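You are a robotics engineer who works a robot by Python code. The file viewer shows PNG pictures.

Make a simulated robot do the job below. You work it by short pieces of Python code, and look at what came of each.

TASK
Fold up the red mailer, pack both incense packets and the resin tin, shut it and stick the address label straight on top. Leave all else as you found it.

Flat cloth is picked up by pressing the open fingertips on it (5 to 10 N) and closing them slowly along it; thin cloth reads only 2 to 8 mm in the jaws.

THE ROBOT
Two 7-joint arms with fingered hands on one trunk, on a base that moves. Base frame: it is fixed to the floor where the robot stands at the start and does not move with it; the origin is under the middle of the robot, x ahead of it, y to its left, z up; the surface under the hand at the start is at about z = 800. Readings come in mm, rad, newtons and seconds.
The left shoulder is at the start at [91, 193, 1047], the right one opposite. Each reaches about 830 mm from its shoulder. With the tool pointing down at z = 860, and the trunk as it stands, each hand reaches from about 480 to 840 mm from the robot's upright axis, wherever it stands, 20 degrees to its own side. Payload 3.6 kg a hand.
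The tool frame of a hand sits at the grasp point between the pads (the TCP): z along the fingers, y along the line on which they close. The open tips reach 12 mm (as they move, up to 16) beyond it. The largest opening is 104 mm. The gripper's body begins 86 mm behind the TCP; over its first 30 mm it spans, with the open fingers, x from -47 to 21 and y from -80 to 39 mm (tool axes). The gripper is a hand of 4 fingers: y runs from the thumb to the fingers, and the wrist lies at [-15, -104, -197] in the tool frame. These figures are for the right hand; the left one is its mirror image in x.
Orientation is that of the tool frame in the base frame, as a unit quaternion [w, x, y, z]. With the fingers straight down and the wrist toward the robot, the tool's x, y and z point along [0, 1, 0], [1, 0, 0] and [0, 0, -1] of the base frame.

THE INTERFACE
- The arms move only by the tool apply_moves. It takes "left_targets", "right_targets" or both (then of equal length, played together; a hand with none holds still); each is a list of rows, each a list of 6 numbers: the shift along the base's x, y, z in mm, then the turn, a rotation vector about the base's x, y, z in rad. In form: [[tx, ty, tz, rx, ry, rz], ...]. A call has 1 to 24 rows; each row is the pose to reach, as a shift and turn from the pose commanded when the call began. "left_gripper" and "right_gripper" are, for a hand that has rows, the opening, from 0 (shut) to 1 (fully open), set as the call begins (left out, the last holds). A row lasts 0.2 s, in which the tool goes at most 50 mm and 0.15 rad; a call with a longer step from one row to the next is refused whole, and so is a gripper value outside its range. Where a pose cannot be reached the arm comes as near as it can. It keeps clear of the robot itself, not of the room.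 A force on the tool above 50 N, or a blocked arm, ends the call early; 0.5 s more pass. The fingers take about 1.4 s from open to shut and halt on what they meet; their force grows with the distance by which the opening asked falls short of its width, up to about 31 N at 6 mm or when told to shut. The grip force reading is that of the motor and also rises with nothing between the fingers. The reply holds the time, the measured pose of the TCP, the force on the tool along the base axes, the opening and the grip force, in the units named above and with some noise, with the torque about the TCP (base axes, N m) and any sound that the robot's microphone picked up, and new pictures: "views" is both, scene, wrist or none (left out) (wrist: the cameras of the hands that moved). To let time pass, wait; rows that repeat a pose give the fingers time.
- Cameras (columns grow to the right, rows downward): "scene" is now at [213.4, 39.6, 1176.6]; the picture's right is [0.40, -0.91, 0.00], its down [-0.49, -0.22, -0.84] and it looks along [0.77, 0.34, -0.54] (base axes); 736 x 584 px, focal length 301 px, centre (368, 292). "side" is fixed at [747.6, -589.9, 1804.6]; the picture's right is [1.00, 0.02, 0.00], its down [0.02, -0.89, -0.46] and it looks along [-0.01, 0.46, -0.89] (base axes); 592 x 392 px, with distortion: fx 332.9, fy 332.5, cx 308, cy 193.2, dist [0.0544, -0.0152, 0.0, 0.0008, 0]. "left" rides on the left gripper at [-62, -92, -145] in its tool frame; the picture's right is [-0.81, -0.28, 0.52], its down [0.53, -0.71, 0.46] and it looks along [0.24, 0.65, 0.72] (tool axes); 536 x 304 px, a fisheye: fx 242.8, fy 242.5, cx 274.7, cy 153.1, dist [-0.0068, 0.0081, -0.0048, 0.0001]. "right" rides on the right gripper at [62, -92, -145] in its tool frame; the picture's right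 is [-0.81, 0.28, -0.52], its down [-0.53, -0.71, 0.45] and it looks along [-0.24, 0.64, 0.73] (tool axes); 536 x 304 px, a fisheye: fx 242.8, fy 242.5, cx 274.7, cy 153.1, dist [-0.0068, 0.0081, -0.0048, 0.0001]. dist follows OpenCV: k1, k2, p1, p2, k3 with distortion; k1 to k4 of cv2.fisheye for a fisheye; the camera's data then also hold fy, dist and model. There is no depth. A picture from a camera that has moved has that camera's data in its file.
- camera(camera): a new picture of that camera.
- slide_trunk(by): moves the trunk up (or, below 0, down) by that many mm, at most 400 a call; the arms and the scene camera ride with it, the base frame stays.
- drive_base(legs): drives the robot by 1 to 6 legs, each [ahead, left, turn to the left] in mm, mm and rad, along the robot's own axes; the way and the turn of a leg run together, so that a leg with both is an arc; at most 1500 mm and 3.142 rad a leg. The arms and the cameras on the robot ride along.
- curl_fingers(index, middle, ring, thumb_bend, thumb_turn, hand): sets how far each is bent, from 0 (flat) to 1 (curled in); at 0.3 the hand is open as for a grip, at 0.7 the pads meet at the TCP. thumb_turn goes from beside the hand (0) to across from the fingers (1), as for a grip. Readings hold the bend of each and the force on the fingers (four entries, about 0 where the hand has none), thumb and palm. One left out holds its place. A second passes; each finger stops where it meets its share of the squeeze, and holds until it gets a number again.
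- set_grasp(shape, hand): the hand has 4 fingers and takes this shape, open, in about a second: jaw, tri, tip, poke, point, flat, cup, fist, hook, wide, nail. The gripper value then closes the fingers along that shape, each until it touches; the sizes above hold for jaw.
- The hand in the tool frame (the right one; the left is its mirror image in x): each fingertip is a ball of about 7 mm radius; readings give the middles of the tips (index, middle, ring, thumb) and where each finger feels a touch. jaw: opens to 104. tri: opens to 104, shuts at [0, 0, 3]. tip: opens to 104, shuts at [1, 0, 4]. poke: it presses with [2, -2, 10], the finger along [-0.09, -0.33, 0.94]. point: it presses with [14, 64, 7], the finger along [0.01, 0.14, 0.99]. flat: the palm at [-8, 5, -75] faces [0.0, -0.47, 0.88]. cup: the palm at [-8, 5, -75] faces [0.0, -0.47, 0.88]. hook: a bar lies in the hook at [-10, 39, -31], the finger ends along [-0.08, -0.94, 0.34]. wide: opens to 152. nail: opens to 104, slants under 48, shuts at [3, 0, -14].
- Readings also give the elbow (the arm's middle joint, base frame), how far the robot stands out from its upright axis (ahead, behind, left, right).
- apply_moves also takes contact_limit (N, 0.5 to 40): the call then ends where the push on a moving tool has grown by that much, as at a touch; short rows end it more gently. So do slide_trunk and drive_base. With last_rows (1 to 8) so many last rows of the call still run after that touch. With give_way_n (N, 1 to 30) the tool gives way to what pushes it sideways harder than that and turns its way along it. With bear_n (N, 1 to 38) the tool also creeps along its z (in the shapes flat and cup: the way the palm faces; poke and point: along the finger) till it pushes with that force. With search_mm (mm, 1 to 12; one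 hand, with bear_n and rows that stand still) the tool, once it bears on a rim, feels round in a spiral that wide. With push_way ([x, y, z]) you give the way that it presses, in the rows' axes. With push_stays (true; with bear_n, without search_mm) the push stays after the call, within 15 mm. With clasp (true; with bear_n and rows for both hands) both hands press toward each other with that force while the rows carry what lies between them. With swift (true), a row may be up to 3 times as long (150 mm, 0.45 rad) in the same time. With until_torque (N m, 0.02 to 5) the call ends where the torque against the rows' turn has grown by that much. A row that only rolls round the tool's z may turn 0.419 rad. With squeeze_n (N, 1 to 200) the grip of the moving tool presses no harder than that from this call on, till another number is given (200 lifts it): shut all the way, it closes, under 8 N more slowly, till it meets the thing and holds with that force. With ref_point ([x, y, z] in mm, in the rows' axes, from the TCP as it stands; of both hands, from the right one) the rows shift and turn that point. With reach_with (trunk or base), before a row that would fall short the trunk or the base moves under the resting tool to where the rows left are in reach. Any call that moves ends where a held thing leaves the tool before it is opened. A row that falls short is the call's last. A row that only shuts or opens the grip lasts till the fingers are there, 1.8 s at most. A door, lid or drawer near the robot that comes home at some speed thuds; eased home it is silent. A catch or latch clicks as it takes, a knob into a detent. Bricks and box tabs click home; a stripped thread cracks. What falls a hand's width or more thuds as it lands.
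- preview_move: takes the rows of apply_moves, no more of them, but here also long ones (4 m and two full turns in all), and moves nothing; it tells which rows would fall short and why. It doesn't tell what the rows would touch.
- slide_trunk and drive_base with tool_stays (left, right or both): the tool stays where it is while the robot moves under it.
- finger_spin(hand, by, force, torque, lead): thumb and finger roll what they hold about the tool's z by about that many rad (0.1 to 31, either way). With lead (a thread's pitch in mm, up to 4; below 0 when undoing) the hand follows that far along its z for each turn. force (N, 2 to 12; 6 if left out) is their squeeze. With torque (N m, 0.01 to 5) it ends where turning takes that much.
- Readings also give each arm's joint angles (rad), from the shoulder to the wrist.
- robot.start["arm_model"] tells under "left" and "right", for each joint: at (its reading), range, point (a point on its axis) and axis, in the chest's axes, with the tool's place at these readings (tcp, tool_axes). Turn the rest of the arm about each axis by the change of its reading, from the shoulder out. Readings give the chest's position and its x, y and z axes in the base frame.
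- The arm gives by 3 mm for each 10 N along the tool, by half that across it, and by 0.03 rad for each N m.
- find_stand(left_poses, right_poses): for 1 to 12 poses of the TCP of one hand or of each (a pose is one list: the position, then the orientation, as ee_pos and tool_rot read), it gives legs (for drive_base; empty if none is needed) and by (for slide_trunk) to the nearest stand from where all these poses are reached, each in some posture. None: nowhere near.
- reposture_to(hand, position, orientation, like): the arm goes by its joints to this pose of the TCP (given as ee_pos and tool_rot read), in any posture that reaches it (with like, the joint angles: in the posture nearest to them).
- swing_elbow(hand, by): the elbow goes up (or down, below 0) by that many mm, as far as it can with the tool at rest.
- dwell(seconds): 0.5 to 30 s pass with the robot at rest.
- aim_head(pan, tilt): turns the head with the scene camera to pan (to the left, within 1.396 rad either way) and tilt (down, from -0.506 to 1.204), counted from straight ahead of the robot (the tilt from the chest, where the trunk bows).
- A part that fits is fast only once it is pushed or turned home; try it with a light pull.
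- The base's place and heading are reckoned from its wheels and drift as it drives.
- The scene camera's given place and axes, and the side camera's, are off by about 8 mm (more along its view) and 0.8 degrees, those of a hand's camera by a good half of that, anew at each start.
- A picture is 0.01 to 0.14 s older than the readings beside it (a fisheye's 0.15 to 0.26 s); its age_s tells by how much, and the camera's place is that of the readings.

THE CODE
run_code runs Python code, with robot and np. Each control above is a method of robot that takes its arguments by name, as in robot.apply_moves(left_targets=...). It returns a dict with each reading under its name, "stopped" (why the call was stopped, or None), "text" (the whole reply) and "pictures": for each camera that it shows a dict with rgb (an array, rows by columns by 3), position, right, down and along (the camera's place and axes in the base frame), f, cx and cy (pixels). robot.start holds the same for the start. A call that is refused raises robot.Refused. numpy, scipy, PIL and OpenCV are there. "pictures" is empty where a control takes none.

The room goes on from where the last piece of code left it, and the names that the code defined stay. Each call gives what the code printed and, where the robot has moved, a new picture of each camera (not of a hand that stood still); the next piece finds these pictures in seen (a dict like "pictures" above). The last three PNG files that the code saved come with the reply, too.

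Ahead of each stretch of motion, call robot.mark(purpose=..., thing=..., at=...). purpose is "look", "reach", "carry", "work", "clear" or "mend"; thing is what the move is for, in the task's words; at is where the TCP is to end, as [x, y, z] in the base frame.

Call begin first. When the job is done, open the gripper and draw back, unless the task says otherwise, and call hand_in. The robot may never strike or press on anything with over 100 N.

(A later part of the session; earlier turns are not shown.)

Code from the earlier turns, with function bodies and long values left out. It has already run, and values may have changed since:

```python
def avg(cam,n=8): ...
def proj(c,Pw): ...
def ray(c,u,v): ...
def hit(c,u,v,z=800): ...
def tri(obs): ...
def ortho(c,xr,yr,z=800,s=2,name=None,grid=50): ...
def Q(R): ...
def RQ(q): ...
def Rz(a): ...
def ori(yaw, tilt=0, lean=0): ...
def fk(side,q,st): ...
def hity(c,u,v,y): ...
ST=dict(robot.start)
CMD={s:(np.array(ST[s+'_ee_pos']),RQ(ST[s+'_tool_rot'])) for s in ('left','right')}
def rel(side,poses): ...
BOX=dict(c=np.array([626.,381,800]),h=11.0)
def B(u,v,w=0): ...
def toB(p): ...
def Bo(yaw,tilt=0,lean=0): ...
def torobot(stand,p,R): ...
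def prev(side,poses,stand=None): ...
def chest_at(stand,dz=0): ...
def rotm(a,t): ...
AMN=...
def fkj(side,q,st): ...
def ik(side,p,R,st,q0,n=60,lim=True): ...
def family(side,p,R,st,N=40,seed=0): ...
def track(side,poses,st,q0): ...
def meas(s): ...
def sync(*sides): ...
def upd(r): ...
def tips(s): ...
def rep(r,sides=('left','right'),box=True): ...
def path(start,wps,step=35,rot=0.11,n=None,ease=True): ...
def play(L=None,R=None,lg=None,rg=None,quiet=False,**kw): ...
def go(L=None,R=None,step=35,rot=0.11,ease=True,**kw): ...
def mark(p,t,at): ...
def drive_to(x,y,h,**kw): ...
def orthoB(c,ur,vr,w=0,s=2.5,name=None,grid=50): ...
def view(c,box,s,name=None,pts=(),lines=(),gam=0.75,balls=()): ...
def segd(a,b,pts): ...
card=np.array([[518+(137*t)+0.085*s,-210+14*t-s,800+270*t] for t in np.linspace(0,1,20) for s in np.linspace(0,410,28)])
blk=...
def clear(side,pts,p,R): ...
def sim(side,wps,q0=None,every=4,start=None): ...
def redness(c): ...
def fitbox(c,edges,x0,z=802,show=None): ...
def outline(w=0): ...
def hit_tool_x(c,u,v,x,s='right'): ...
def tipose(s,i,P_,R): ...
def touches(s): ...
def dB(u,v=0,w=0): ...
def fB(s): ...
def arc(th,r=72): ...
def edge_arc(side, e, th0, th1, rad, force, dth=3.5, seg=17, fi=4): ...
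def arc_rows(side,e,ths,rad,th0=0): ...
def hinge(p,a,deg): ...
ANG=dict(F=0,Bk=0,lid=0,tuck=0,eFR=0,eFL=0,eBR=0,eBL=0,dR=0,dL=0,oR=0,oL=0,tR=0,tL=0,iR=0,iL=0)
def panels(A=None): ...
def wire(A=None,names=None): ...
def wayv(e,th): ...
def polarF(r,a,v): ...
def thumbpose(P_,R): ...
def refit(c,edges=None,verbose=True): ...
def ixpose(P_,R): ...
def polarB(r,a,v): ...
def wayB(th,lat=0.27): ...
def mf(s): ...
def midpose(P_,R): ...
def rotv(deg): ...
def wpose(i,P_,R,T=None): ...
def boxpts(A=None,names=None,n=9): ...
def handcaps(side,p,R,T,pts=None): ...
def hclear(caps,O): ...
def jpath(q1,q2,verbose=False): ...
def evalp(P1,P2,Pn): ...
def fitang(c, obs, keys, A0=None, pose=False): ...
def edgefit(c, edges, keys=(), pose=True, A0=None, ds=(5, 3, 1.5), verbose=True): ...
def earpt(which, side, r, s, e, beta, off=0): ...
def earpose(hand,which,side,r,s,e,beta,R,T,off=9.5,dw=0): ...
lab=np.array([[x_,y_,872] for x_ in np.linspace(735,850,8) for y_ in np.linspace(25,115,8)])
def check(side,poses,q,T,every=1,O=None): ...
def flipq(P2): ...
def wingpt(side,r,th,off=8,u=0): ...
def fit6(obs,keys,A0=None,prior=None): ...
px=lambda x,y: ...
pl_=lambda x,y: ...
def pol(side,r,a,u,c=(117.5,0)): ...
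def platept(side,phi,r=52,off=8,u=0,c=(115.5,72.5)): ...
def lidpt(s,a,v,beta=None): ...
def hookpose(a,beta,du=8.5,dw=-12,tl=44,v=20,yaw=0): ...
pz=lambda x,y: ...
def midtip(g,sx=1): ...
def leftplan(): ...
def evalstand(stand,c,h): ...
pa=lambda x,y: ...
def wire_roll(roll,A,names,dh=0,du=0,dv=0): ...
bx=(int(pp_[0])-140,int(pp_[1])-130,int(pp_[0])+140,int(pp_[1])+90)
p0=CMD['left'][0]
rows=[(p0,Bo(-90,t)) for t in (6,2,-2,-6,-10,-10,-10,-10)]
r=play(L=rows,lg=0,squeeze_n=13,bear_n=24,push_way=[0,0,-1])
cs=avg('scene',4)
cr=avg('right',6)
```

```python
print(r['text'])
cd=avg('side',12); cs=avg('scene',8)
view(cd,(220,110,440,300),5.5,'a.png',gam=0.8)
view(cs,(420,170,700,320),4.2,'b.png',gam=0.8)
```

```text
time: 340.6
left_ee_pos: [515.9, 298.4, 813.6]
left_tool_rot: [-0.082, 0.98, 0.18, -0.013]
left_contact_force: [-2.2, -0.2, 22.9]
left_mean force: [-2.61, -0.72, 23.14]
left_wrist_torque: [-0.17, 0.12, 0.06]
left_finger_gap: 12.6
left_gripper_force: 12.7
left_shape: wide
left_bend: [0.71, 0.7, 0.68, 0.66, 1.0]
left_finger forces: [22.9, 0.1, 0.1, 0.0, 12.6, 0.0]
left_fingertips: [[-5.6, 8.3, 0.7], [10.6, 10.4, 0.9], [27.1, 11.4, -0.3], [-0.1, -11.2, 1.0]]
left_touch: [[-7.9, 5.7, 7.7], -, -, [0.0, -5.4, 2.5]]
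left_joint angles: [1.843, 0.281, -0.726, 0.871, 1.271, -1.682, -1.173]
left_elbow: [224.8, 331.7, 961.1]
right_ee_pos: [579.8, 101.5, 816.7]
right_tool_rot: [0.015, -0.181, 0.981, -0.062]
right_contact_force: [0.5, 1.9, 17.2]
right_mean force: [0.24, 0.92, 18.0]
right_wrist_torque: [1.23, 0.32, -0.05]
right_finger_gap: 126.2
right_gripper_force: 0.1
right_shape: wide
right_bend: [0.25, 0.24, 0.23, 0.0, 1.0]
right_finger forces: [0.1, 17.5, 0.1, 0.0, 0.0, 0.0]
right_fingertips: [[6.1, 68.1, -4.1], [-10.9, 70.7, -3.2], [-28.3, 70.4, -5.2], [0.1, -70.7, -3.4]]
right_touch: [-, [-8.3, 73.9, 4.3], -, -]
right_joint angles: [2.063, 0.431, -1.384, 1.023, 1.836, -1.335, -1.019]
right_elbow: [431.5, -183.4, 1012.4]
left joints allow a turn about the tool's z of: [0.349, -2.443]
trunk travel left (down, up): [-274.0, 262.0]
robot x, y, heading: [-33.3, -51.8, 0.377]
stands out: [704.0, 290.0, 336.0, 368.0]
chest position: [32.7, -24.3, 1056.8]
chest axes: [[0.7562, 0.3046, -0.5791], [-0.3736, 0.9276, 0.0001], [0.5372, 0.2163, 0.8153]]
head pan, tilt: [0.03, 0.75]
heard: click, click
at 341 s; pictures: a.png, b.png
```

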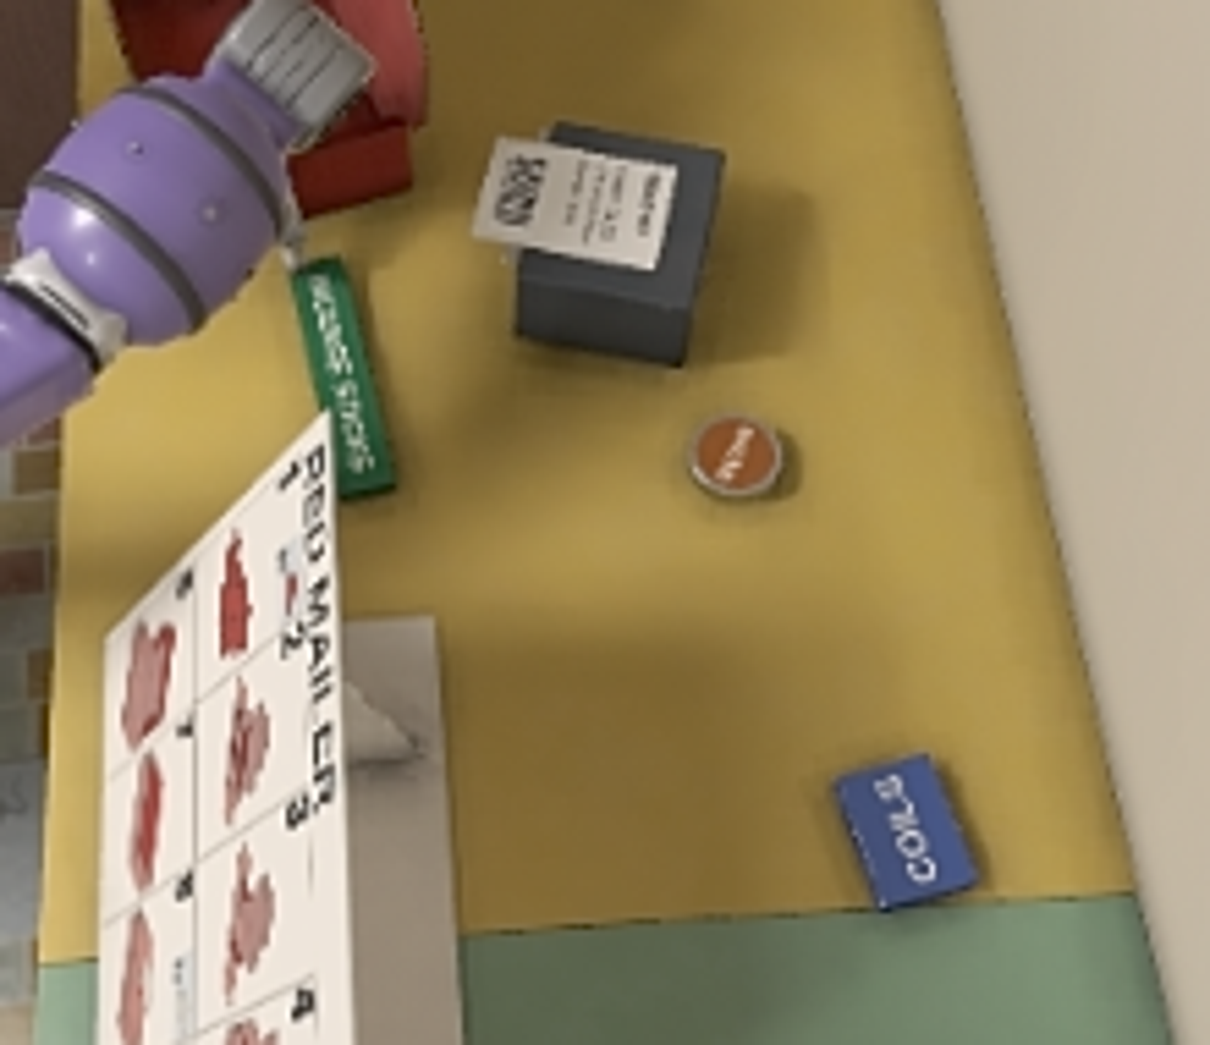

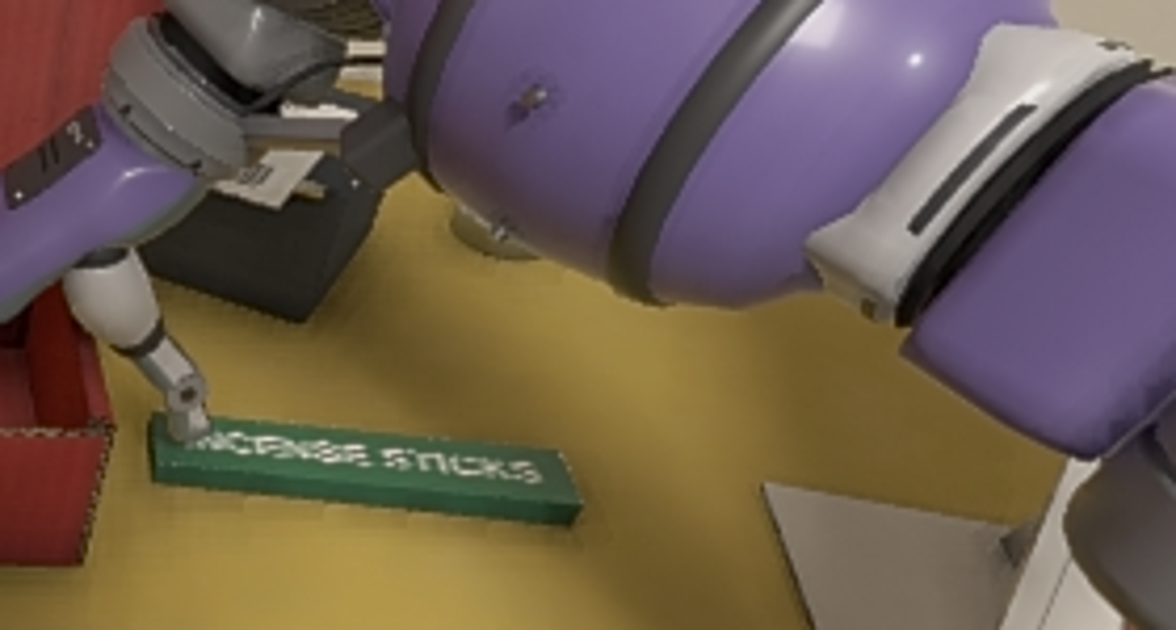

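```python
def px(u,v,box,s): return (u/s+box[0]-0.5,v/s+box[1]-0.5)
bS=(420,170); bD=(220,110)
for nm,uv,z in [('bFL',(155,481),800),('bFR',(572,525),800)]:
    print(nm,hit(cs,*px(*uv,bS,4.2),z).round(1))
for z in (814,818,822):
    print(z,[hit(cs,*px(*uv,bS,4.2),z).round(0).tolist() for uv in [(153,452),(581,503),(562,451),(152,415)]])
print('side')
for z in (818,):
    print(z,[hit(cd,*px(*uv,bD,5.5),z).round(0).tolist() for uv in [(290,268),(338,256),(395,484),(343,494)]])
print('tin',hit(cd,*px(737,453,bD,5.5),818).round(0),hit(cd,*px(691,455,bD,5.5),818).round(0),hit(cd,*px(784,455,bD,5.5),818).round(0))
print('coils',[hit(cd,*px(*uv,bD,5.5),822).round(0).tolist() for uv in [(836,778),(927,754),(976,878),(882,904)]])
print('label',[hit(cd,*px(*uv,bD,5.5),873).round(0).tolist() for uv in [(497,138),(678,166),(656,269),(472,236)]])
print('block top',[hit(cd,*px(*uv,bD,5.5),872).round(0).tolist() for uv in [(556,122),(725,150),(688,309),(521,282)]],[hit(cd,*px(*uv,bD,5.5),800).round(0).tolist() for uv in [(516,336),(683,365)]],hit(cs,*px(305,322,bS,4.2),800))
print('card top-left',hit(cd,*px(330,408,bD,5.5),1070).round(0), card.min(0),card.max(0))
P=lambda p,R:[*map(float,p),*map(float,Q(R))]
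for yaw in (18,-20,-60):
    print(yaw,robot.find_stand(right_poses=[P([962,-312,812],ori(yaw,0))])['text'])
print(robot.find_stand(right_poses=[P([962,-312,812],ori(18,0)),P([880,-85,812],ori(18,0)),P(B(0,0,12),Bo(0,0))])['text'])
print(robot.find_stand(left_poses=[P([962,-312,812],ori(-72,0)),P([880,-85,812],ori(-40,0))])['text'])
```

```text
bFL [598.6  47.  800. ]
bFR [ 640.3 -116.9  800. ]
814 [[600.0, 51.0, 814.0], [637.0, -115.0, 814.0], [670.0, -108.0, 814.0], [625.0, 56.0, 814.0]]
818 [[595.0, 51.0, 818.0], [632.0, -113.0, 818.0], [664.0, -106.0, 818.0], [620.0, 56.0, 818.0]]
822 [[590.0, 50.0, 822.0], [626.0, -111.0, 822.0], [658.0, -105.0, 822.0], [614.0, 56.0, 822.0]]
side
818 [[609.0, 56.0, 818.0], [639.0, 66.0, 818.0], [683.0, -97.0, 818.0], [652.0, -105.0, 818.0]]
tin [889. -72. 818.] [861. -74. 818.] [918. -73. 818.]
coils [[934.0, -276.0, 822.0], [986.0, -261.0, 822.0], [1005.0, -330.0, 822.0], [954.0, -345.0, 822.0]]
label [[740.0, 120.0, 873.0], [853.0, 100.0, 873.0], [838.0, 24.0, 873.0], [726.0, 46.0, 873.0]]
block top [[777.0, 134.0, 872.0], [883.0, 114.0, 872.0], [857.0, -4.0, 872.0], [756.0, 13.0, 872.0]] [[754.0, 19.0, 800.0], [861.0, -0.0, 800.0]] [749.5    2.84 800.  ]
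card top-left [ 668. -185. 1070.] [ 518. -620.  800.] [ 689.85 -196.   1070.  ]
18 legs: [[150.0, -300.0, 0.0]]
by: -100.0
-20 legs: [[150.0, -225.0, 0.0], [0.0, 0.0, 0.262]]
by: 0.0
-60 legs: [[150.0, -300.0, 0.0], [0.0, 0.0, 0.524]]
by: 0.0
legs: [[150.0, -225.0, 0.0], [0.0, 0.0, 0.262]]
by: -100.0
legs: [[150.0, -300.0, 0.0], [0.0, 0.0, -1.047]]
by: -100.0
at 341 s; pictures: scene, side
```

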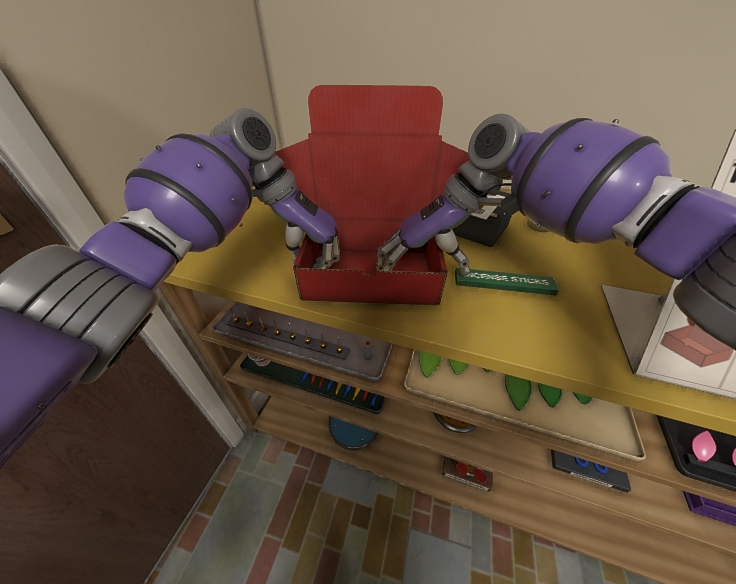

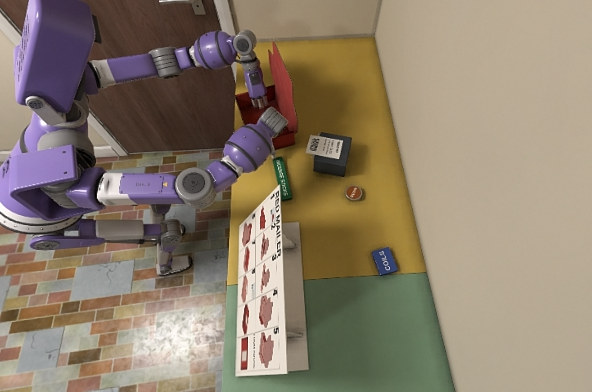

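```python
cr=avg('right',6); cd=avg('side',6)
view(cr,(0,0,180,200),5,'a.png',gam=0.7)
view(cd,(0,120,260,310),4.5,'b.png',gam=0.8)
print(robot.start['stands out'],robot.start['chest position'],robot.start['chest axes'])
print({k:(v if k!='joints' else None) for k,v in AMN['right'].items() if k in('lo','hi')})
```

```text
[566.0, 288.0, 543.0, 450.0] [74.8, -0.2, 1059.2] [[0.8142, 0.0, -0.5806], [0.0, 1.0, 0.0], [0.5806, 0.0, 0.8142]]
{'lo': array([-1.15, -0.4 , -2.57,  0.03, -2.86, -2.01, -3.  ]), 'hi': array([2.97, 2.57, 2.57, 2.51, 2.86, 2.01, 3.  ])}
at 341 s; pictures: a.png, b.png
```

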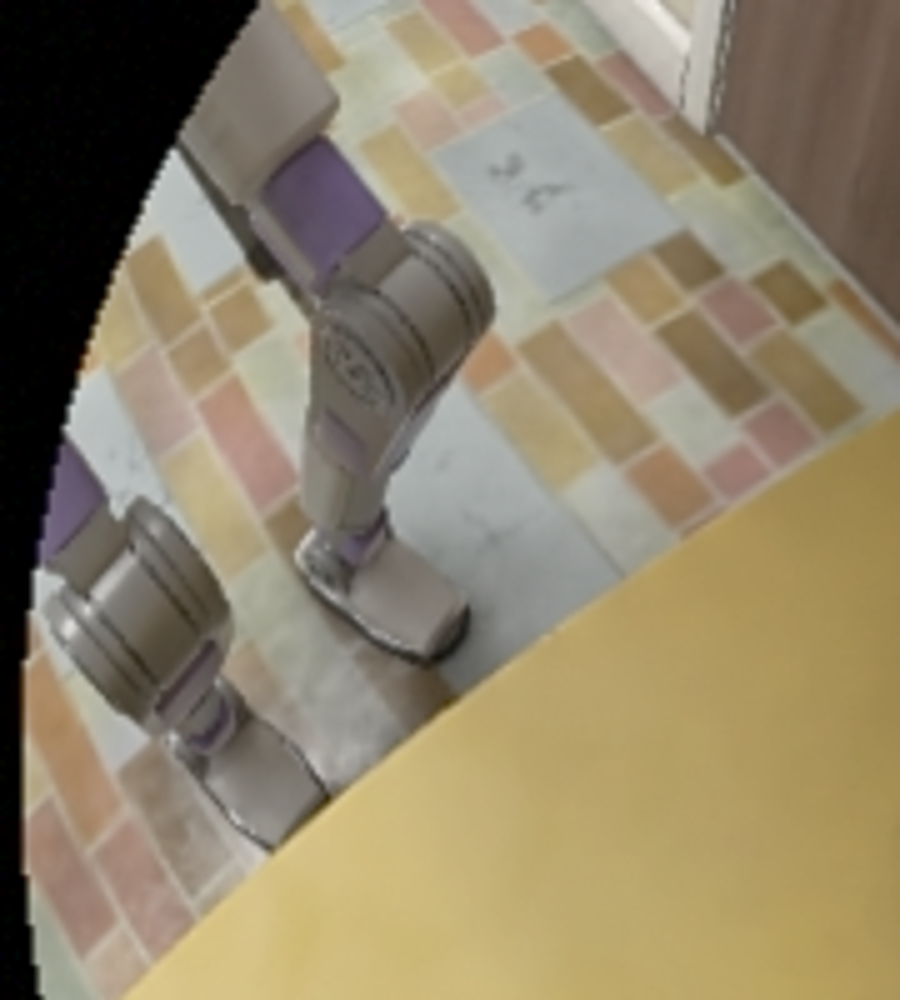

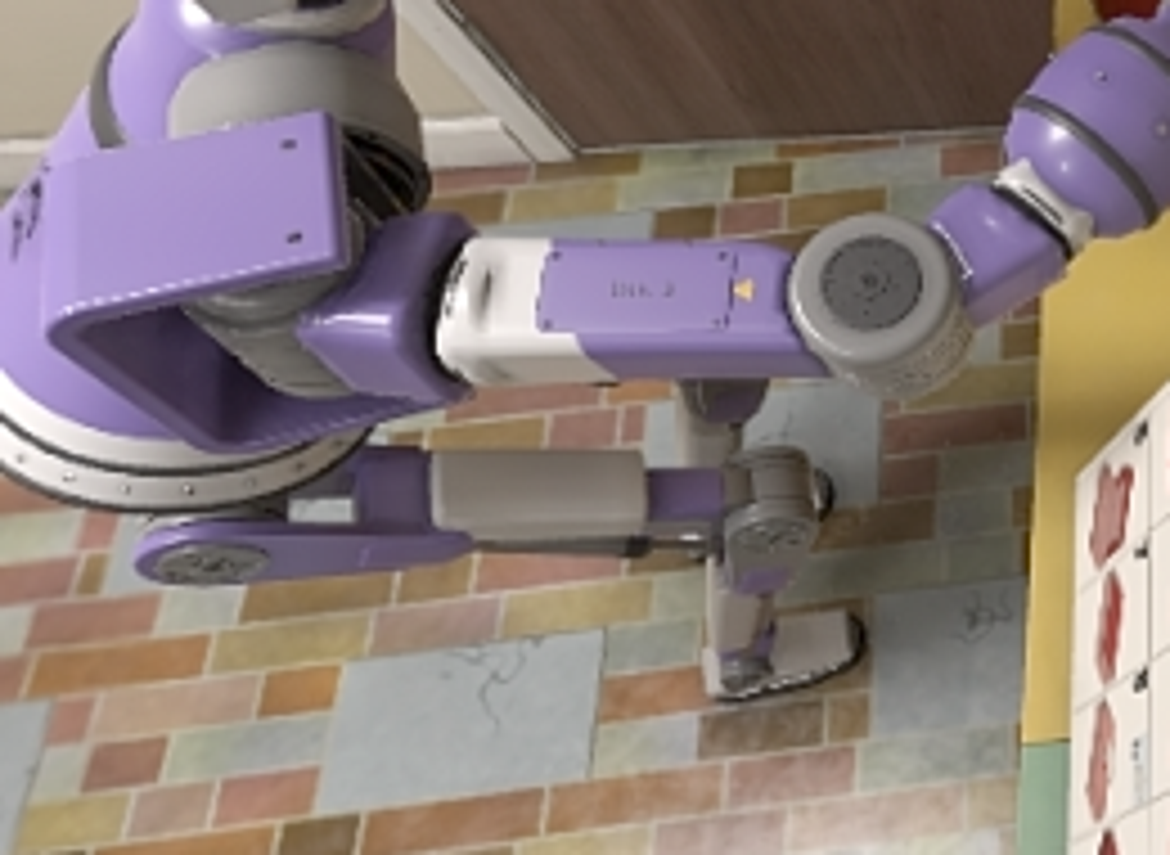

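```python
kn,e=tri([(cr,*px(100,662,(0,0),5)),(cd,*px(772,540,(0,120),4.5))]); print('right knee outer hub',kn.round(0),e)
toe=hit(cd,*px(866,640,(0,120),4.5),10); print('toe',toe.round(0), hit(cr,*px(272,850,(0,0),5),10).round(0))
x0,y0,h0=ST['robot x, y, heading']
for p in (kn,toe): print((Rz(-np.degrees(h0))@(p-[x0,y0,0])).round(0))
print('knee front',hit(cd,*px(820,510,(0,120),4.5),kn[2]).round(0))
# the shelf's front under the top
cs=avg('scene',4)
print([hit(cs,*uv,0).round(0).tolist() for uv in [(255,432),(400,505),(540,578)]])
print(card.shape)
q,pts,ok=ik('right',*meas('right'),ST,ST['right_joint angles']); print(np.array(pts).round(0))
```

```text
right knee outer hub [ 152. -118.  441.] [1.8, 1.8]
toe [106. -96.  10.] [  81. -140.   10.]
[ 148. -130.  441.]
[113. -92.  10.]
knee front [193. -89. 441.]
[[424.0, 610.0, 0.0], [425.0, 33.0, 0.0], [421.0, -382.0, 0.0]]
(560, 3)
[[  94. -134. 1045.]
 [ 120. -197. 1045.]
 [ 213. -202. 1035.]
 [ 431. -186. 1014.]
 [ 508. -127. 1015.]
 [ 621.   33. 1026.]
 [ 611.   59.  978.]]
at 341 s; pictures: none, as the robot has not moved
```

```python
import time
def kneegap(st):
    x,y,h=st; g=[]
    for a,b in ((197,-132),(197,132)):
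        p=Rz(h)@np.array([a,b,0])+[x,y,0]; g.append(461.5-0.096*p[1]-p[0])
    return min(g)
CO=np.array([962,-316,813.])
t0=time.time(); res=[]
for side,grips,stands in (('right',[(16,0,0),(16,8,0),(-74,0,0),(-74,0,12),(16,5,-20)],[(h,y) for h in (0,15,30) for y in (-80,0,80,160)]),
                   ('left',[(-74,0,0),(-74,0,20),(-74,0,35),(16,5,-30)],[(h,y) for h in (-30,-15,0) for y in (-260,-180,-100)])):
    for h,y in stands:
        x=200+kneegap((200,y,h))-35; st=chest_at((x,y,h))
        for gp in grips:
            R=ori(*gp); F=family(side,CO,R,st,N=10)
            if F:
                c=[(clear(side,pts,CO,R)['card'],q,pts) for q,pts in F]; b=max(c,key=lambda a:a[0])
                res.append((b[0],side,(round(x),y,h),gp,b[2][3].round(0),b[1].round(1)))
    print(time.time()-t0)
res.sort(key=lambda a:-a[0])
for a in res[:30]: print(a)
```

```text
20.475288152694702
36.30672073364258
(94, 'right', (184, 80, 30), (-74, 0, 12), array([ 669.,  -33., 1019.]), array([ 2.1,  0.4,  1.6,  1. , -1.6, -0.9,  0.6]))
(90, 'left', (206, -180, -30), (-74, 0, 20), array([ 687.,  -36., 1093.]), array([-0.7,  2.5,  0.9,  1.2, -1.2,  0.5,  2.6]))
(89, 'right', (191, 0, 30), (-74, 0, 12), array([ 665.,  -37., 1014.]), array([ 2.1,  0.1,  1.6,  1.2, -1.6, -0.9,  0.6]))
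(86, 'left', (206, -180, -30), (16, 5, -30), array([647., -19., 892.]), array([ 1.5,  0.6, -0.6,  1.5, -2.8,  1.2, -1.7]))
(85, 'left', (198, -100, -30), (-74, 0, 35), array([642., -43., 905.]), array([ 1.6,  0.3, -0.5,  1.1, -2.7,  1.1,  2.5]))
(85, 'left', (198, -100, -30), (16, 5, -30), array([650., -12., 911.]), array([ 1.6,  0.4, -0.8,  1.2, -2.9,  1.2, -1.6]))
(84, 'left', (206, -180, -30), (-74, 0, 35), array([ 684.,    1., 1010.]), array([-1.1,  2.3,  1.6,  1.4, -2.2,  0.8,  3. ]))
(83, 'left', (213, -260, -30), (-74, 0, 20), array([ 681.,  -42., 1091.]), array([-0.7,  2.2,  0.9,  1.3, -1.3,  0.5,  2.6]))
(81, 'left', (213, -260, -30), (16, 5, -30), array([634., -32., 888.]), array([ 1.3,  0.8, -0.5,  1.6, -2.7,  1.2, -1.8]))
(76, 'left', (212, -180, -15), (16, 5, -30), array([629., -29., 911.]), array([ 1.7,  0.3, -0.9,  1.2, -2.8,  1.1, -1.7]))
(75, 'left', (213, -260, -30), (-74, 0, 35), array([ 672.,  -11., 1036.]), array([-1. ,  2.1,  1.4,  1.6, -2.1,  0.6,  3. ]))
(75, 'left', (220, -260, -15), (16, 5, -30), array([622., -41., 893.]), array([ 1.6,  0.5, -0.8,  1.4, -2.7,  1.2, -1.8]))
(70, 'left', (212, -180, -15), (-74, 0, 35), array([622., -65., 905.]), array([ 1.6,  0.1, -0.6,  1.1, -2.6,  1.1,  2.4]))
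(69, 'left', (242, -260, 0), (16, 5, -30), array([611., -47., 909.]), array([ 1.7,  0.1, -1. ,  1.2, -2.7,  1.1, -1.8]))
(67, 'right', (202, 80, 15), (-74, 0, 12), array([ 648.,  -57., 1016.]), array([ 2.1,  0.1,  1.5,  0.9, -1.7, -0.9,  0.7]))
(67, 'left', (204, -100, -15), (16, 5, -30), array([621., -30., 945.]), array([ 1.8,  0. , -1. ,  0.8, -2.8,  1. , -1.7]))
(65, 'left', (204, -100, -15), (-74, 0, 35), array([616., -56., 961.]), array([ 1.8, -0.1, -0.8,  0.7, -2.6,  0.9,  2.4]))
(64, 'right', (176, 160, 30), (-74, 0, 12), array([ 647.,  -60., 1020.]), array([ 2.1,  0.7,  1.6,  0.5, -1.7, -0.9,  0.7]))
(64, 'left', (220, -260, -15), (-74, 0, 35), array([ 660.,  -28., 1062.]), array([-0.9,  2.6,  1.2,  1.3, -2. ,  0.5,  3. ]))
(64, 'left', (234, -180, 0), (16, 5, -30), array([605., -48., 926.]), array([ 1.7, -0.1, -0.9,  0.9, -2.9,  1. , -1.8]))
(63, 'left', (198, -100, -30), (-74, 0, 20), array([ 668.,  -62., 1101.]), array([ 2.4,  0.3, -2.6,  0.8,  2.6, -0.4, -0.8]))
(62, 'right', (199, -80, 30), (-74, 0, 12), array([ 647.,  -58., 1005.]), array([ 2.1, -0.1,  1.5,  1.3, -1.6, -0.9,  0.7]))
(60, 'right', (191, 0, 30), (-74, 0, 0), array([ 671.,  -70., 1004.]), array([ 2. ,  0.3,  1.4,  0.9, -1.8, -1.1,  0.7]))
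(57, 'right', (209, 0, 15), (-74, 0, 12), array([ 641.,  -67., 1011.]), array([ 2.1, -0.1,  1.5,  1.1, -1.7, -0.9,  0.7]))
(52, 'right', (184, 80, 30), (-74, 0, 0), array([ 667.,  -76., 1014.]), array([ 2. ,  0.5,  1.4,  0.6, -1.8, -1.1,  0.8]))
(44, 'left', (213, -260, -30), (-74, 0, 0), array([ 694.,  -84., 1067.]), array([-0.8,  2.4,  1.1,  0.9, -0.7,  0.9,  2.2]))
(42, 'right', (194, 160, 15), (-74, 0, 12), array([ 632.,  -81., 1020.]), array([ 2.1,  0.4,  1.5,  0.5, -1.8, -0.9,  0.8]))
(42, 'left', (220, -260, -15), (-74, 0, 20), array([ 658.,  -94., 1126.]), array([ 2.5,  0.3, -2.6,  1.1,  2.8, -0.4, -1.1]))
(39, 'left', (212, -180, -15), (-74, 0, 20), array([ 649.,  -86., 1098.]), array([ 2.4,  0.1, -2.6,  0.8,  2.9, -0.5, -1.1]))
(38, 'right', (199, -80, 30), (-74, 0, 0), array([ 663.,  -86., 1036.]), array([ 2.2,  0. ,  1.7,  1.1, -2.1, -1. ,  0.9]))
at 341 s; pictures: none, as the robot has not moved
```

```python
cs=avg('scene',8)
ANG.update(oL=90,tL=90,iL=90,eBL=90,eFL=90)
E6=[('base',0,1,0.05,0.9),('dL',5,6,0.3,0.9),('tuck',0,1),('tuck',3,4,0.1,0.9),('tuck',6,7),('oR',0,1),('oL',0,1)]
edgefit(cs,E6,keys=('Bk',))
cur=(BOX['c'].copy(),BOX['h'])
def withbox(c,h,f):
    o=(BOX['c'].copy(),BOX['h']); BOX['c']=np.array([c[0],c[1],802.]); BOX['h']=h
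    try: return f()
    finally: BOX['c'],BOX['h']=o
OB=withbox((588,255),15,lambda:boxpts(names=['lid','tuck','dR','dL','F','Bk','oR','oL']))[::3]
BL=np.vstack([blk,lab])
def allclear(side,p,R,pts,O=None,T=None):
    T=np.array([[-6,45,4],[11,45,4],[28,45,0],[0,-45,3.]])*[1 if side=='left' else -1,1,1] if T is None else T
    hc=handcaps(side,p,R,T,pts)+[(pts[2],pts[3],55),(pts[3],pts[3]+1e-3,72)]
    c=clear(side,pts,p,R)
    return dict(card=min(c['card'],hclear(hc,card)),blk=hclear(hc,BL),box=hclear(hc,OB if O is None else O),tab=c['table'],hd=min(c['handle'],c['wall']))
res=[]
for h in (-15,-30,-45):
  for y in (-220,-160,-100):
    x=200+kneegap((200,y,h))-35; st=chest_at((x,y,h))
    for gp in [(-74,0,0),(-74,5,10),(-74,5,18)]:
        R=ori(*gp)
        for q3 in (-0.6,-1.2,-1.8,-2.4):
            q,pts,ok=ik('left',CO,R,st,[2.0,0.3,q3,0.9,0.5-q3*0.6,-1.0,-0.8])
            if ok:
                c=allclear('left',CO,R,pts); res.append((min(c['card'],c['blk'],c['box']),(round(x),y,h),gp,c,pts[3].round(0),q.round(1)))
res.sort(key=lambda a:-a[0])
for a in res[:30]: print(a)
```

```text
box [561.1  198.48 802.  ] 21.02 {'Bk': 87.1} [0.73 0.58 0.7  0.69 0.74 0.33 0.45]
(99, (209, -220, -30), (-74, 5, 18), {'card': 99, 'blk': 123, 'box': 106, 'tab': 38, 'hd': 612}, array([ 684.,  -24., 1086.]), array([ 2.4,  0.8, -2.2,  1.3,  2. , -0.4, -0.6]))
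(98, (204, -160, -30), (-74, 5, 18), {'card': 102, 'blk': 121, 'box': 98, 'tab': 38, 'hd': 594}, array([ 687.,  -18., 1080.]), array([ 2.4,  0.7, -2.1,  1.1,  2. , -0.4, -0.6]))
(96, (204, -160, -30), (-74, 5, 10), {'card': 96, 'blk': 114, 'box': 96, 'tab': 40, 'hd': 596}, array([ 689.,  -28., 1062.]), array([ 2.3,  0.6, -2. ,  0.9,  2.2, -0.6, -0.8]))
(96, (214, -160, -45), (-74, 5, 18), {'card': 110, 'blk': 122, 'box': 96, 'tab': 38, 'hd': 596}, array([ 710.,   -5., 1098.]), array([ 2.6,  1.1, -2.4,  1.4,  1.8, -0.4, -0.3]))
(95, (219, -220, -45), (-74, 5, 18), {'card': 96, 'blk': 119, 'box': 95, 'tab': 38, 'hd': 601}, array([ 697.,  -11., 1087.]), array([ 2.8,  1.3, -2.5,  1.5,  1.8, -0.4, -0.5]))
(94, (208, -100, -45), (-74, 5, 18), {'card': 112, 'blk': 123, 'box': 94, 'tab': 38, 'hd': 589}, array([ 714.,   -2., 1099.]), array([ 2.5,  0.9, -2.4,  1.3,  1.8, -0.4, -0.3]))
(91, (209, -220, -30), (-74, 5, 10), {'card': 91, 'blk': 117, 'box': 104, 'tab': 40, 'hd': 622}, array([ 688.,  -33., 1070.]), array([ 2.3,  0.8, -2. ,  1.1,  2.2, -0.6, -0.8]))
(91, (198, -100, -30), (-74, 5, 18), {'card': 100, 'blk': 117, 'box': 91, 'tab': 38, 'hd': 552}, array([ 681.,  -19., 1065.]), array([ 2.3,  0.5, -2.1,  0.9,  2.1, -0.5, -0.6]))
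(91, (214, -160, -45), (-74, 0, 0), {'card': 91, 'blk': 127, 'box': 112, 'tab': 46, 'hd': 634}, array([ 721.,  -43., 1072.]), array([ 2.4,  1. , -2.1,  1. ,  2.3, -0.8, -0.8]))
(91, (208, -100, -45), (-74, 0, 0), {'card': 91, 'blk': 124, 'box': 107, 'tab': 46, 'hd': 600}, array([ 719.,  -42., 1063.]), array([ 2.3,  0.8, -2. ,  0.8,  2.3, -0.8, -0.8]))
(90, (219, -220, -45), (-74, 5, 10), {'card': 90, 'blk': 115, 'box': 96, 'tab': 40, 'hd': 609}, array([ 702.,  -19., 1077.]), array([ 2.6,  1.3, -2.3,  1.4,  2.1, -0.6, -0.7]))
(89, (214, -160, -45), (-74, 5, 10), {'card': 115, 'blk': 115, 'box': 89, 'tab': 40, 'hd': 599}, array([ 713.,   -8., 1081.]), array([ 2.5,  1.1, -2.2,  1.3,  2.1, -0.5, -0.6]))
(88, (210, -160, -15), (-74, 5, 18), {'card': 88, 'blk': 92, 'box': 95, 'tab': 38, 'hd': 564}, array([ 655.,  -37., 1018.]), array([ 2.1,  0.2, -1.5,  0.7,  1.7, -0.7, -0.7]))
(87, (198, -100, -30), (-74, 5, 10), {'card': 87, 'blk': 112, 'box': 99, 'tab': 40, 'hd': 557}, array([ 678.,  -37., 1046.]), array([ 2.2,  0.4, -1.9,  0.7,  2.3, -0.7, -0.8]))
(87, (214, -160, -45), (-74, 0, 0), {'card': 97, 'blk': 94, 'box': 87, 'tab': 46, 'hd': 626}, array([ 720.,  -34., 1033.]), array([ 2.1,  1. , -1.6,  1. ,  2. , -0.9, -0.7]))
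(87, (208, -100, -45), (-74, 0, 0), {'card': 103, 'blk': 90, 'box': 87, 'tab': 46, 'hd': 598}, array([ 719.,  -35., 1029.]), array([ 2.1,  0.9, -1.5,  0.8,  1.9, -1. , -0.7]))
(86, (216, -220, -15), (-74, 5, 18), {'card': 97, 'blk': 90, 'box': 86, 'tab': 38, 'hd': 604}, array([ 662.,  -28., 1020.]), array([ 2.1,  0.4, -1.6,  1. ,  1.7, -0.7, -0.7]))
(85, (198, -100, -30), (-74, 5, 10), {'card': 95, 'blk': 85, 'box': 85, 'tab': 40, 'hd': 555}, array([ 678.,  -33., 1019.]), array([ 2.1,  0.4, -1.5,  0.7,  1.8, -0.8, -0.7]))
(84, (216, -220, -15), (-74, 5, 18), {'card': 84, 'blk': 120, 'box': 109, 'tab': 38, 'hd': 607}, array([ 663.,  -37., 1062.]), array([ 2.3,  0.4, -2. ,  1. ,  2.1, -0.5, -0.8]))
(84, (208, -100, -45), (-74, 5, 10), {'card': 127, 'blk': 114, 'box': 84, 'tab': 40, 'hd': 589}, array([ 717.,   -4., 1079.]), array([ 2.4,  0.9, -2.2,  1.1,  2.1, -0.5, -0.6]))
(80, (210, -160, -15), (-74, 5, 18), {'card': 80, 'blk': 117, 'box': 109, 'tab': 38, 'hd': 566}, array([ 655.,  -42., 1047.]), array([ 2.2,  0.2, -1.9,  0.7,  2.1, -0.6, -0.8]))
(77, (209, -220, -30), (-74, 5, 10), {'card': 105, 'blk': 86, 'box': 77, 'tab': 40, 'hd': 612}, array([ 685.,  -24., 1025.]), array([ 2.1,  0.9, -1.5,  1.1,  1.8, -0.8, -0.7]))
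(72, (216, -220, -15), (-74, 5, 10), {'card': 72, 'blk': 94, 'box': 109, 'tab': 40, 'hd': 612}, array([ 663.,  -54., 1016.]), array([ 2.1,  0.4, -1.5,  0.8,  1.9, -0.9, -0.9]))
(72, (204, -160, -30), (-74, 5, 10), {'card': 109, 'blk': 83, 'box': 72, 'tab': 40, 'hd': 593}, array([ 688.,  -20., 1022.]), array([ 2.1,  0.7, -1.5,  0.9,  1.8, -0.8, -0.7]))
(70, (210, -160, -15), (-74, 5, 18), {'card': 84, 'blk': 70, 'box': 99, 'tab': 38, 'hd': 566}, array([649., -44., 985.]), array([ 1.9,  0.2, -1.1,  0.7,  1.3, -0.9, -0.7]))
(70, (219, -220, -45), (-74, 0, 0), {'card': 70, 'blk': 100, 'box': 98, 'tab': 46, 'hd': 635}, array([ 713.,  -44., 1037.]), array([ 2.1,  1.2, -1.6,  1.2,  2. , -1. , -0.7]))
(69, (219, -220, -45), (-74, 5, 10), {'card': 92, 'blk': 97, 'box': 69, 'tab': 40, 'hd': 600}, array([ 699.,  -10., 1040.]), array([ 2.1,  1.3, -1.7,  1.4,  1.8, -0.7, -0.6]))
(67, (216, -220, -15), (-74, 5, 10), {'card': 67, 'blk': 73, 'box': 114, 'tab': 40, 'hd': 615}, array([658., -63., 984.]), array([ 1.9,  0.3, -1. ,  0.8,  1.5, -1. , -0.8]))
(67, (219, -220, -45), (-74, 0, 0), {'card': 67, 'blk': 128, 'box': 121, 'tab': 46, 'hd': 643}, array([ 715.,  -52., 1074.]), array([ 2.5,  1.2, -2.2,  1.2,  2.3, -0.8, -0.8]))
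(66, (209, -220, -30), (-74, 5, 18), {'card': 107, 'blk': 92, 'box': 66, 'tab': 38, 'hd': 597}, array([ 682.,   -9., 1032.]), array([ 2.1,  0.9, -1.6,  1.3,  1.6, -0.7, -0.5]))
at 341 s; pictures: none, as the robot has not moved
```

```python
TIN=np.array([881,-85,813.]); res=[]
for h in (10,20,30):
  for x in (100,160):
   for y in (20,80,140):
    st=chest_at((x,y,h))
    for gp in [(0,5,0),(-25,5,0),(25,5,0)]:
        R=ori(*gp)
        for q3 in (0,-0.6,-1.2):
            q,pts,ok=ik('right',TIN,R,st,[1.6,0.2,q3,1.0,0.2-q3,-1.2,0])
            if ok:
                c=allclear('right',TIN,R,pts); res.append((min(c['card'],c['blk'],c['box']),(round(x),y,h),round(kneegap((x,y,h))),gp,c,pts[3].round(0),q.round(1)))
res.sort(key=lambda a:-a[0])
for a in res[:16]: print(a)
# the sticks, from here
SK=np.array([635.,-31.5,814]); Rk=ori(14.3,3)
Tk=np.array([[6,37,4],[-11,37,4],[-28,38,0],[0,-38,3.]])
sync('right'); pr,Rr_=meas('right')
wS=[(pr+dB(0,-6,75),Bo(85,-6)),([612,50,915],ori(65,0)),([628,-22,885],ori(22,3)),(SK+[-2,2,42],Rk),(SK,Rk)]
wS=[(np.array(p,float),R) for p,R in wS]
pp=path((pr,Rr_),wS,rot=0.125)
q=check('right',pp,ST['right_joint angles'],Tk,O=boxpts(names=['lid','dR','F','oR','iR']))
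```

```text
(48, (100, 140, 30), 113, (0, 5, 0), {'card': 48, 'blk': 53, 'box': 127, 'tab': -12, 'hd': 566}, array([505., -85., 863.]), array([ 1.2,  0.7,  0.4,  1.4,  0.3, -1.4, -0. ]))
(46, (100, 140, 20), 123, (0, 5, 0), {'card': 46, 'blk': 53, 'box': 127, 'tab': -1, 'hd': 585}, array([499., -87., 874.]), array([ 1.4,  0.5,  0.2,  1.3,  0.3, -1.4, -0. ]))
(42, (100, 140, 10), 140, (0, 5, 0), {'card': 42, 'blk': 53, 'box': 127, 'tab': 21, 'hd': 600}, array([490., -88., 896.]), array([ 1.6,  0.3,  0. ,  1.1,  0.2, -1.3, -0. ]))
(37, (160, 140, 30), 53, (0, 5, 0), {'card': 37, 'blk': 52, 'box': 127, 'tab': -47, 'hd': 573}, array([527., -96., 828.]), array([ 1. ,  0.6,  0.5,  1.7,  0.4, -1.6,  0. ]))
(35, (160, 140, 10), 80, (0, 5, 0), {'card': 35, 'blk': 53, 'box': 127, 'tab': -27, 'hd': 608}, array([ 514., -101.,  848.]), array([ 1.3,  0.3,  0.1,  1.5,  0.2, -1.5,  0. ]))
(33, (160, 140, 20), 63, (0, 5, 0), {'card': 33, 'blk': 53, 'box': 127, 'tab': -40, 'hd': 593}, array([ 522., -101.,  835.]), array([ 1.2,  0.5,  0.3,  1.6,  0.3, -1.5,  0. ]))
(29, (100, 80, 10), 146, (0, 5, 0), {'card': 29, 'blk': 53, 'box': 127, 'tab': 17, 'hd': 651}, array([ 492., -118.,  892.]), array([ 1.6,  0.2, -0. ,  1.1,  0.1, -1.3,  0.1]))
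(26, (100, 20, 10), 152, (-25, 5, 0), {'card': 39, 'blk': 26, 'box': 113, 'tab': 33, 'hd': 656}, array([ 498., -113.,  908.]), array([ 1.6,  0. , -0.1,  1. , -0.3, -1.4,  0.6]))
(26, (100, 80, 10), 146, (-25, 5, 0), {'card': 61, 'blk': 26, 'box': 104, 'tab': 24, 'hd': 642}, array([497., -87., 899.]), array([ 1.6,  0.1, -0.1,  1.1, -0.3, -1.4,  0.5]))
(26, (100, 140, 10), 140, (-25, 5, 0), {'card': 83, 'blk': 26, 'box': 95, 'tab': 22, 'hd': 592}, array([495., -60., 897.]), array([ 1.6,  0.2, -0. ,  1.1, -0.2, -1.4,  0.5]))
(26, (100, 140, 10), 140, (-25, 5, 0), {'card': 30, 'blk': 26, 'box': 114, 'tab': 41, 'hd': 615}, array([ 496., -125.,  926.]), array([ 1.7,  0.5, -0.5,  1.1,  0.3, -1.4,  0.8]))
(26, (160, 80, 10), 86, (-25, 5, 0), {'card': 37, 'blk': 26, 'box': 104, 'tab': -26, 'hd': 650}, array([523., -97., 849.]), array([ 1.4,  0.1, -0.1,  1.4, -0.2, -1.6,  0.5]))
(26, (100, 20, 20), 135, (-25, 5, 0), {'card': 31, 'blk': 26, 'box': 110, 'tab': 1, 'hd': 655}, array([ 511., -110.,  876.]), array([ 1.5,  0.2,  0. ,  1.2, -0.3, -1.5,  0.6]))
(26, (100, 80, 20), 129, (0, 5, 0), {'card': 26, 'blk': 53, 'box': 127, 'tab': -7, 'hd': 636}, array([ 503., -117.,  868.]), array([ 1.4,  0.4,  0.1,  1.3,  0.2, -1.4,  0.1]))
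(26, (100, 80, 20), 129, (-25, 5, 0), {'card': 54, 'blk': 26, 'box': 102, 'tab': -4, 'hd': 627}, array([508., -85., 871.]), array([ 1.5,  0.3,  0.1,  1.3, -0.2, -1.5,  0.5]))
(26, (100, 20, 30), 124, (-25, 5, 0), {'card': 29, 'blk': 26, 'box': 108, 'tab': -20, 'hd': 655}, array([ 521., -106.,  855.]), array([ 1.4,  0.4,  0.2,  1.4, -0.2, -1.6,  0.6]))
0 True [-17. -98.  42.] tips [[-23.0, -62.0, 33.0], [11.0, -61.0, 37.0], [-18.0, -136.0, 43.0]] el [ 433. -189. 1027.] {'card': 78} blk 111 stk 24 O 10
1 True [ -17. -100.   68.] tips [[-22.0, -63.0, 59.0], [12.0, -64.0, 63.0], [-19.0, -138.0, 69.0]] el [ 433. -192. 1039.] {'card': 82} blk 120 stk 47 O 12
2 True [ -17. -102.   87.] tips [[-21.0, -66.0, 79.0], [13.0, -67.0, 83.0], [-20.0, -140.0, 88.0]] el [ 433. -195. 1048.] {'card': 81} blk 124 stk 64 O 19
3 True [ -17. -106.   94.] tips [[-17.0, -69.0, 86.0], [16.0, -73.0, 90.0], [-23.0, -143.0, 94.0]] el [ 433. -205. 1050.] {'card': 77} blk 125 stk 70 O 25
4 True [ -16. -111.   99.] tips [[-12.0, -74.0, 92.0], [21.0, -82.0, 97.0], [-25.0, -148.0, 100.0]] el [ 432. -219. 1052.] {'card': 71} blk 119 stk 74 O 27
5 True [ -13. -119.  105.] tips [[-6.0, -83.0, 98.0], [27.0, -94.0, 102.0], [-27.0, -155.0, 104.0]] el [ 431. -234. 1053.] {'card': 64} blk 110 stk 79 O 23
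6 True [ -10. -129.  109.] tips [[2.0, -94.0, 103.0], [32.0, -109.0, 107.0], [-28.0, -163.0, 107.0]] el [ 429. -249. 1055.] {'card': 59} blk 101 stk 82 O 22
7 True [  -7. -141.  112.] tips [[9.0, -108.0, 107.0], [37.0, -126.0, 111.0], [-30.0, -172.0, 110.0]] el [ 426. -265. 1057.] {'card': 55} blk 89 stk 84 O 24
8 True [  -6. -153.  113.] tips [[15.0, -122.0, 109.0], [41.0, -145.0, 113.0], [-32.0, -181.0, 110.0]] el [ 422. -280. 1058.] {'card': 54} blk 79 stk 85 O 26
9 True [  -6. -165.  113.] tips [[19.0, -137.0, 109.0], [41.0, -163.0, 113.0], [-36.0, -189.0, 109.0]] el [ 417. -295. 1061.] {'card': 57} blk 71 stk 84 O 28
10 True [  -8. -178.  110.] tips [[20.0, -154.0, 107.0], [39.0, -183.0, 111.0], [-41.0, -198.0, 107.0]] el [ 412. -308. 1062.] {'card': 61} blk 62 stk 81 O 37
11 True [ -11. -193.  106.] tips [[20.0, -172.0, 103.0], [35.0, -203.0, 107.0], [-46.0, -208.0, 102.0]] el [ 408. -320. 1063.] {'card': 65} blk 54 stk 77 O 49
12 True [ -14. -206.  101.] tips [[20.0, -190.0, 98.0], [30.0, -222.0, 102.0], [-50.0, -216.0, 96.0]] el [ 404. -329. 1062.] {'card': 68} blk 48 stk 72 O 57
13 True [ -16. -217.   94.] tips [[20.0, -205.0, 92.0], [26.0, -238.0, 96.0], [-53.0, -223.0, 89.0]] el [ 401. -335. 1061.] {'card': 70} blk 47 stk 66 O 63
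14 True [ -17. -226.   87.] tips [[20.0, -218.0, 85.0], [23.0, -252.0, 89.0], [-54.0, -229.0, 82.0]] el [ 400. -338. 1058.] {'card': 71} blk 49 stk 59 O 69
15 True [ -16. -233.   76.] tips [[21.0, -228.0, 74.0], [21.0, -262.0, 78.0], [-54.0, -232.0, 71.0]] el [ 400. -337. 1055.] {'card': 69} blk 47 stk 49 O 73
16 True [ -15. -238.   55.] tips [[23.0, -237.0, 53.0], [20.0, -271.0, 57.0], [-52.0, -234.0, 50.0]] el [ 402. -334. 1047.] {'card': 62} blk 46 stk 29 O 75
17 True [ -14. -240.   34.] tips [[24.0, -239.0, 32.0], [20.0, -273.0, 36.0], [-51.0, -236.0, 29.0]] el [ 401. -334. 1039.] {'card': 54} blk 47 stk 11 O 77
18 True [ -14. -241.   12.] tips [[24.0, -240.0, 10.0], [21.0, -273.0, 14.0], [-51.0, -237.0, 7.0]] el [ 401. -334. 1030.] {'card': 46} blk 47 stk 3 O 74
at 341 s; pictures: none, as the robot has not moved
```

```python
def simrun(side,st,q,start,wps,O,lab_='',T=None,verbose=False):
    pp=path(start,wps,rot=0.125); TT=track(side,pp,st,q); worst={}; okall=True
    C=np.array(st['chest axes']); c0=np.array(st['chest position'])
    for i,((q,pts,ok),(p,R)) in enumerate(zip(TT,pp)):
        c=allclear(side,p,R,pts,O,T); okall&=ok
        # head and chest as balls
        head=c0+C.T@np.array([30,0,170.]); arm=[(pts[2],pts[3],50),(pts[3],pts[5],65)]
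        c['self']=round(min(min(segd(a,b,head[None])-r-90,segd(a,b,(c0+C.T@np.array([0,0,-60.]))[None])-r-120) for a,b,r in arm))
        m=AMN[side]; c['lim']=round(100*min((q-m['lo']).min(),(m['hi']-q).min()))
        for k,v in c.items(): worst[k]=min(worst.get(k,999),v)
        if verbose: print(i,ok,p.round(0),pts[3].round(0),q.round(1),c)
    print(lab_,okall,len(pp),worst,'q',q.round(1),'el',pts[3].round(0))
    return q
for bc,bh in (((588,255),15),((585,215),15)):
  O=withbox(bc,bh,lambda:boxpts(names=['lid','tuck','dR','dL','F','Bk','oR','oL']))[::4]
  for stand in ((212,-170,-15),(206,-140,-25)):
    st=chest_at(stand); Rc=ori(-74,4,12)
    q,pts,ok=ik('left',CO,Rc,st,[2.1,0.4,-1.6,0.8,1.8,-0.8,-0.7]); print(bc,stand,ok,allclear('left',CO,Rc,pts,O))
    for yaw in (-90,-75):
        w=withbox(bc,bh,lambda:[(CO+[-15,10,70],Rc),(np.array([800,-130,925.]),ori(-74,2,8)),(np.array([640,-10,930.]),ori(-74,0,4)),(B(-50,-100,120),Bo(yaw,0,3)),(B(-36,-42,95),Bo(yaw,0,3)),(B(-33,-38,16),Bo(yaw,0,3))])
        simrun('left',st,q,(CO,Rc),w,O,'  yaw %d'%yaw)
```

```text
(588, 255) (212, -170, -15) True {'card': 60, 'blk': 105, 'box': 122, 'tab': 41, 'hd': 580}
  yaw -90 True 28 {'card': 70, 'blk': 55, 'box': 12, 'tab': 51, 'hd': 228, 'self': 88, 'lim': 17} q [ 2.6  2.3 -1.8  2.   2.  -1.5 -1.3] el [258. 284. 976.]
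  yaw -75 True 28 {'card': 70, 'blk': 55, 'box': 10, 'tab': 51, 'hd': 229, 'self': 88, 'lim': 13} q [ 2.6  2.4 -1.8  2.1  1.9 -1.4 -1.1] el [235. 272. 964.]
(588, 255) (206, -140, -25) True {'card': 98, 'blk': 89, 'box': 84, 'tab': 41, 'hd': 571}
  yaw -90 True 28 {'card': 95, 'blk': 55, 'box': -2, 'tab': 51, 'hd': 232, 'self': 78, 'lim': 5} q [ 2.7  2.5 -1.7  2.   1.9 -1.7 -1.2] el [270. 270. 931.]
  yaw -75 True 28 {'card': 95, 'blk': 55, 'box': -2, 'tab': 51, 'hd': 232, 'self': 74, 'lim': 0} q [ 2.4  2.6 -1.7  2.1  2.  -1.3 -1.1] el [ 230.  274. 1003.]
(585, 215) (212, -170, -15) True {'card': 60, 'blk': 105, 'box': 85, 'tab': 41, 'hd': 580}
  yaw -90 True 26 {'card': 70, 'blk': 57, 'box': -12, 'tab': 51, 'hd': 229, 'self': 88, 'lim': 14} q [ 2.6  2.3 -1.8  2.1  2.  -1.4 -1.2] el [254. 283. 977.]
  yaw -75 True 26 {'card': 70, 'blk': 57, 'box': -12, 'tab': 51, 'hd': 228, 'self': 88, 'lim': 8} q [ 2.6  2.4 -1.8  2.2  1.9 -1.3 -0.9] el [230. 271. 965.]
(585, 215) (206, -140, -25) True {'card': 98, 'blk': 89, 'box': 47, 'tab': 41, 'hd': 571}
  yaw -90 True 26 {'card': 96, 'blk': 57, 'box': -24, 'tab': 51, 'hd': 231, 'self': 77, 'lim': 3} q [ 2.7  2.5 -1.7  2.2  1.9 -1.6 -1.1] el [264. 267. 930.]
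  yaw -75 False 26 {'card': 96, 'blk': 57, 'box': -24, 'tab': 51, 'hd': 232, 'self': 75, 'lim': 0} q [ 2.   2.5 -1.7  2.3  2.2 -0.9 -1.2] el [ 236.  277. 1093.]
at 341 s; pictures: none, as the robot has not moved
```

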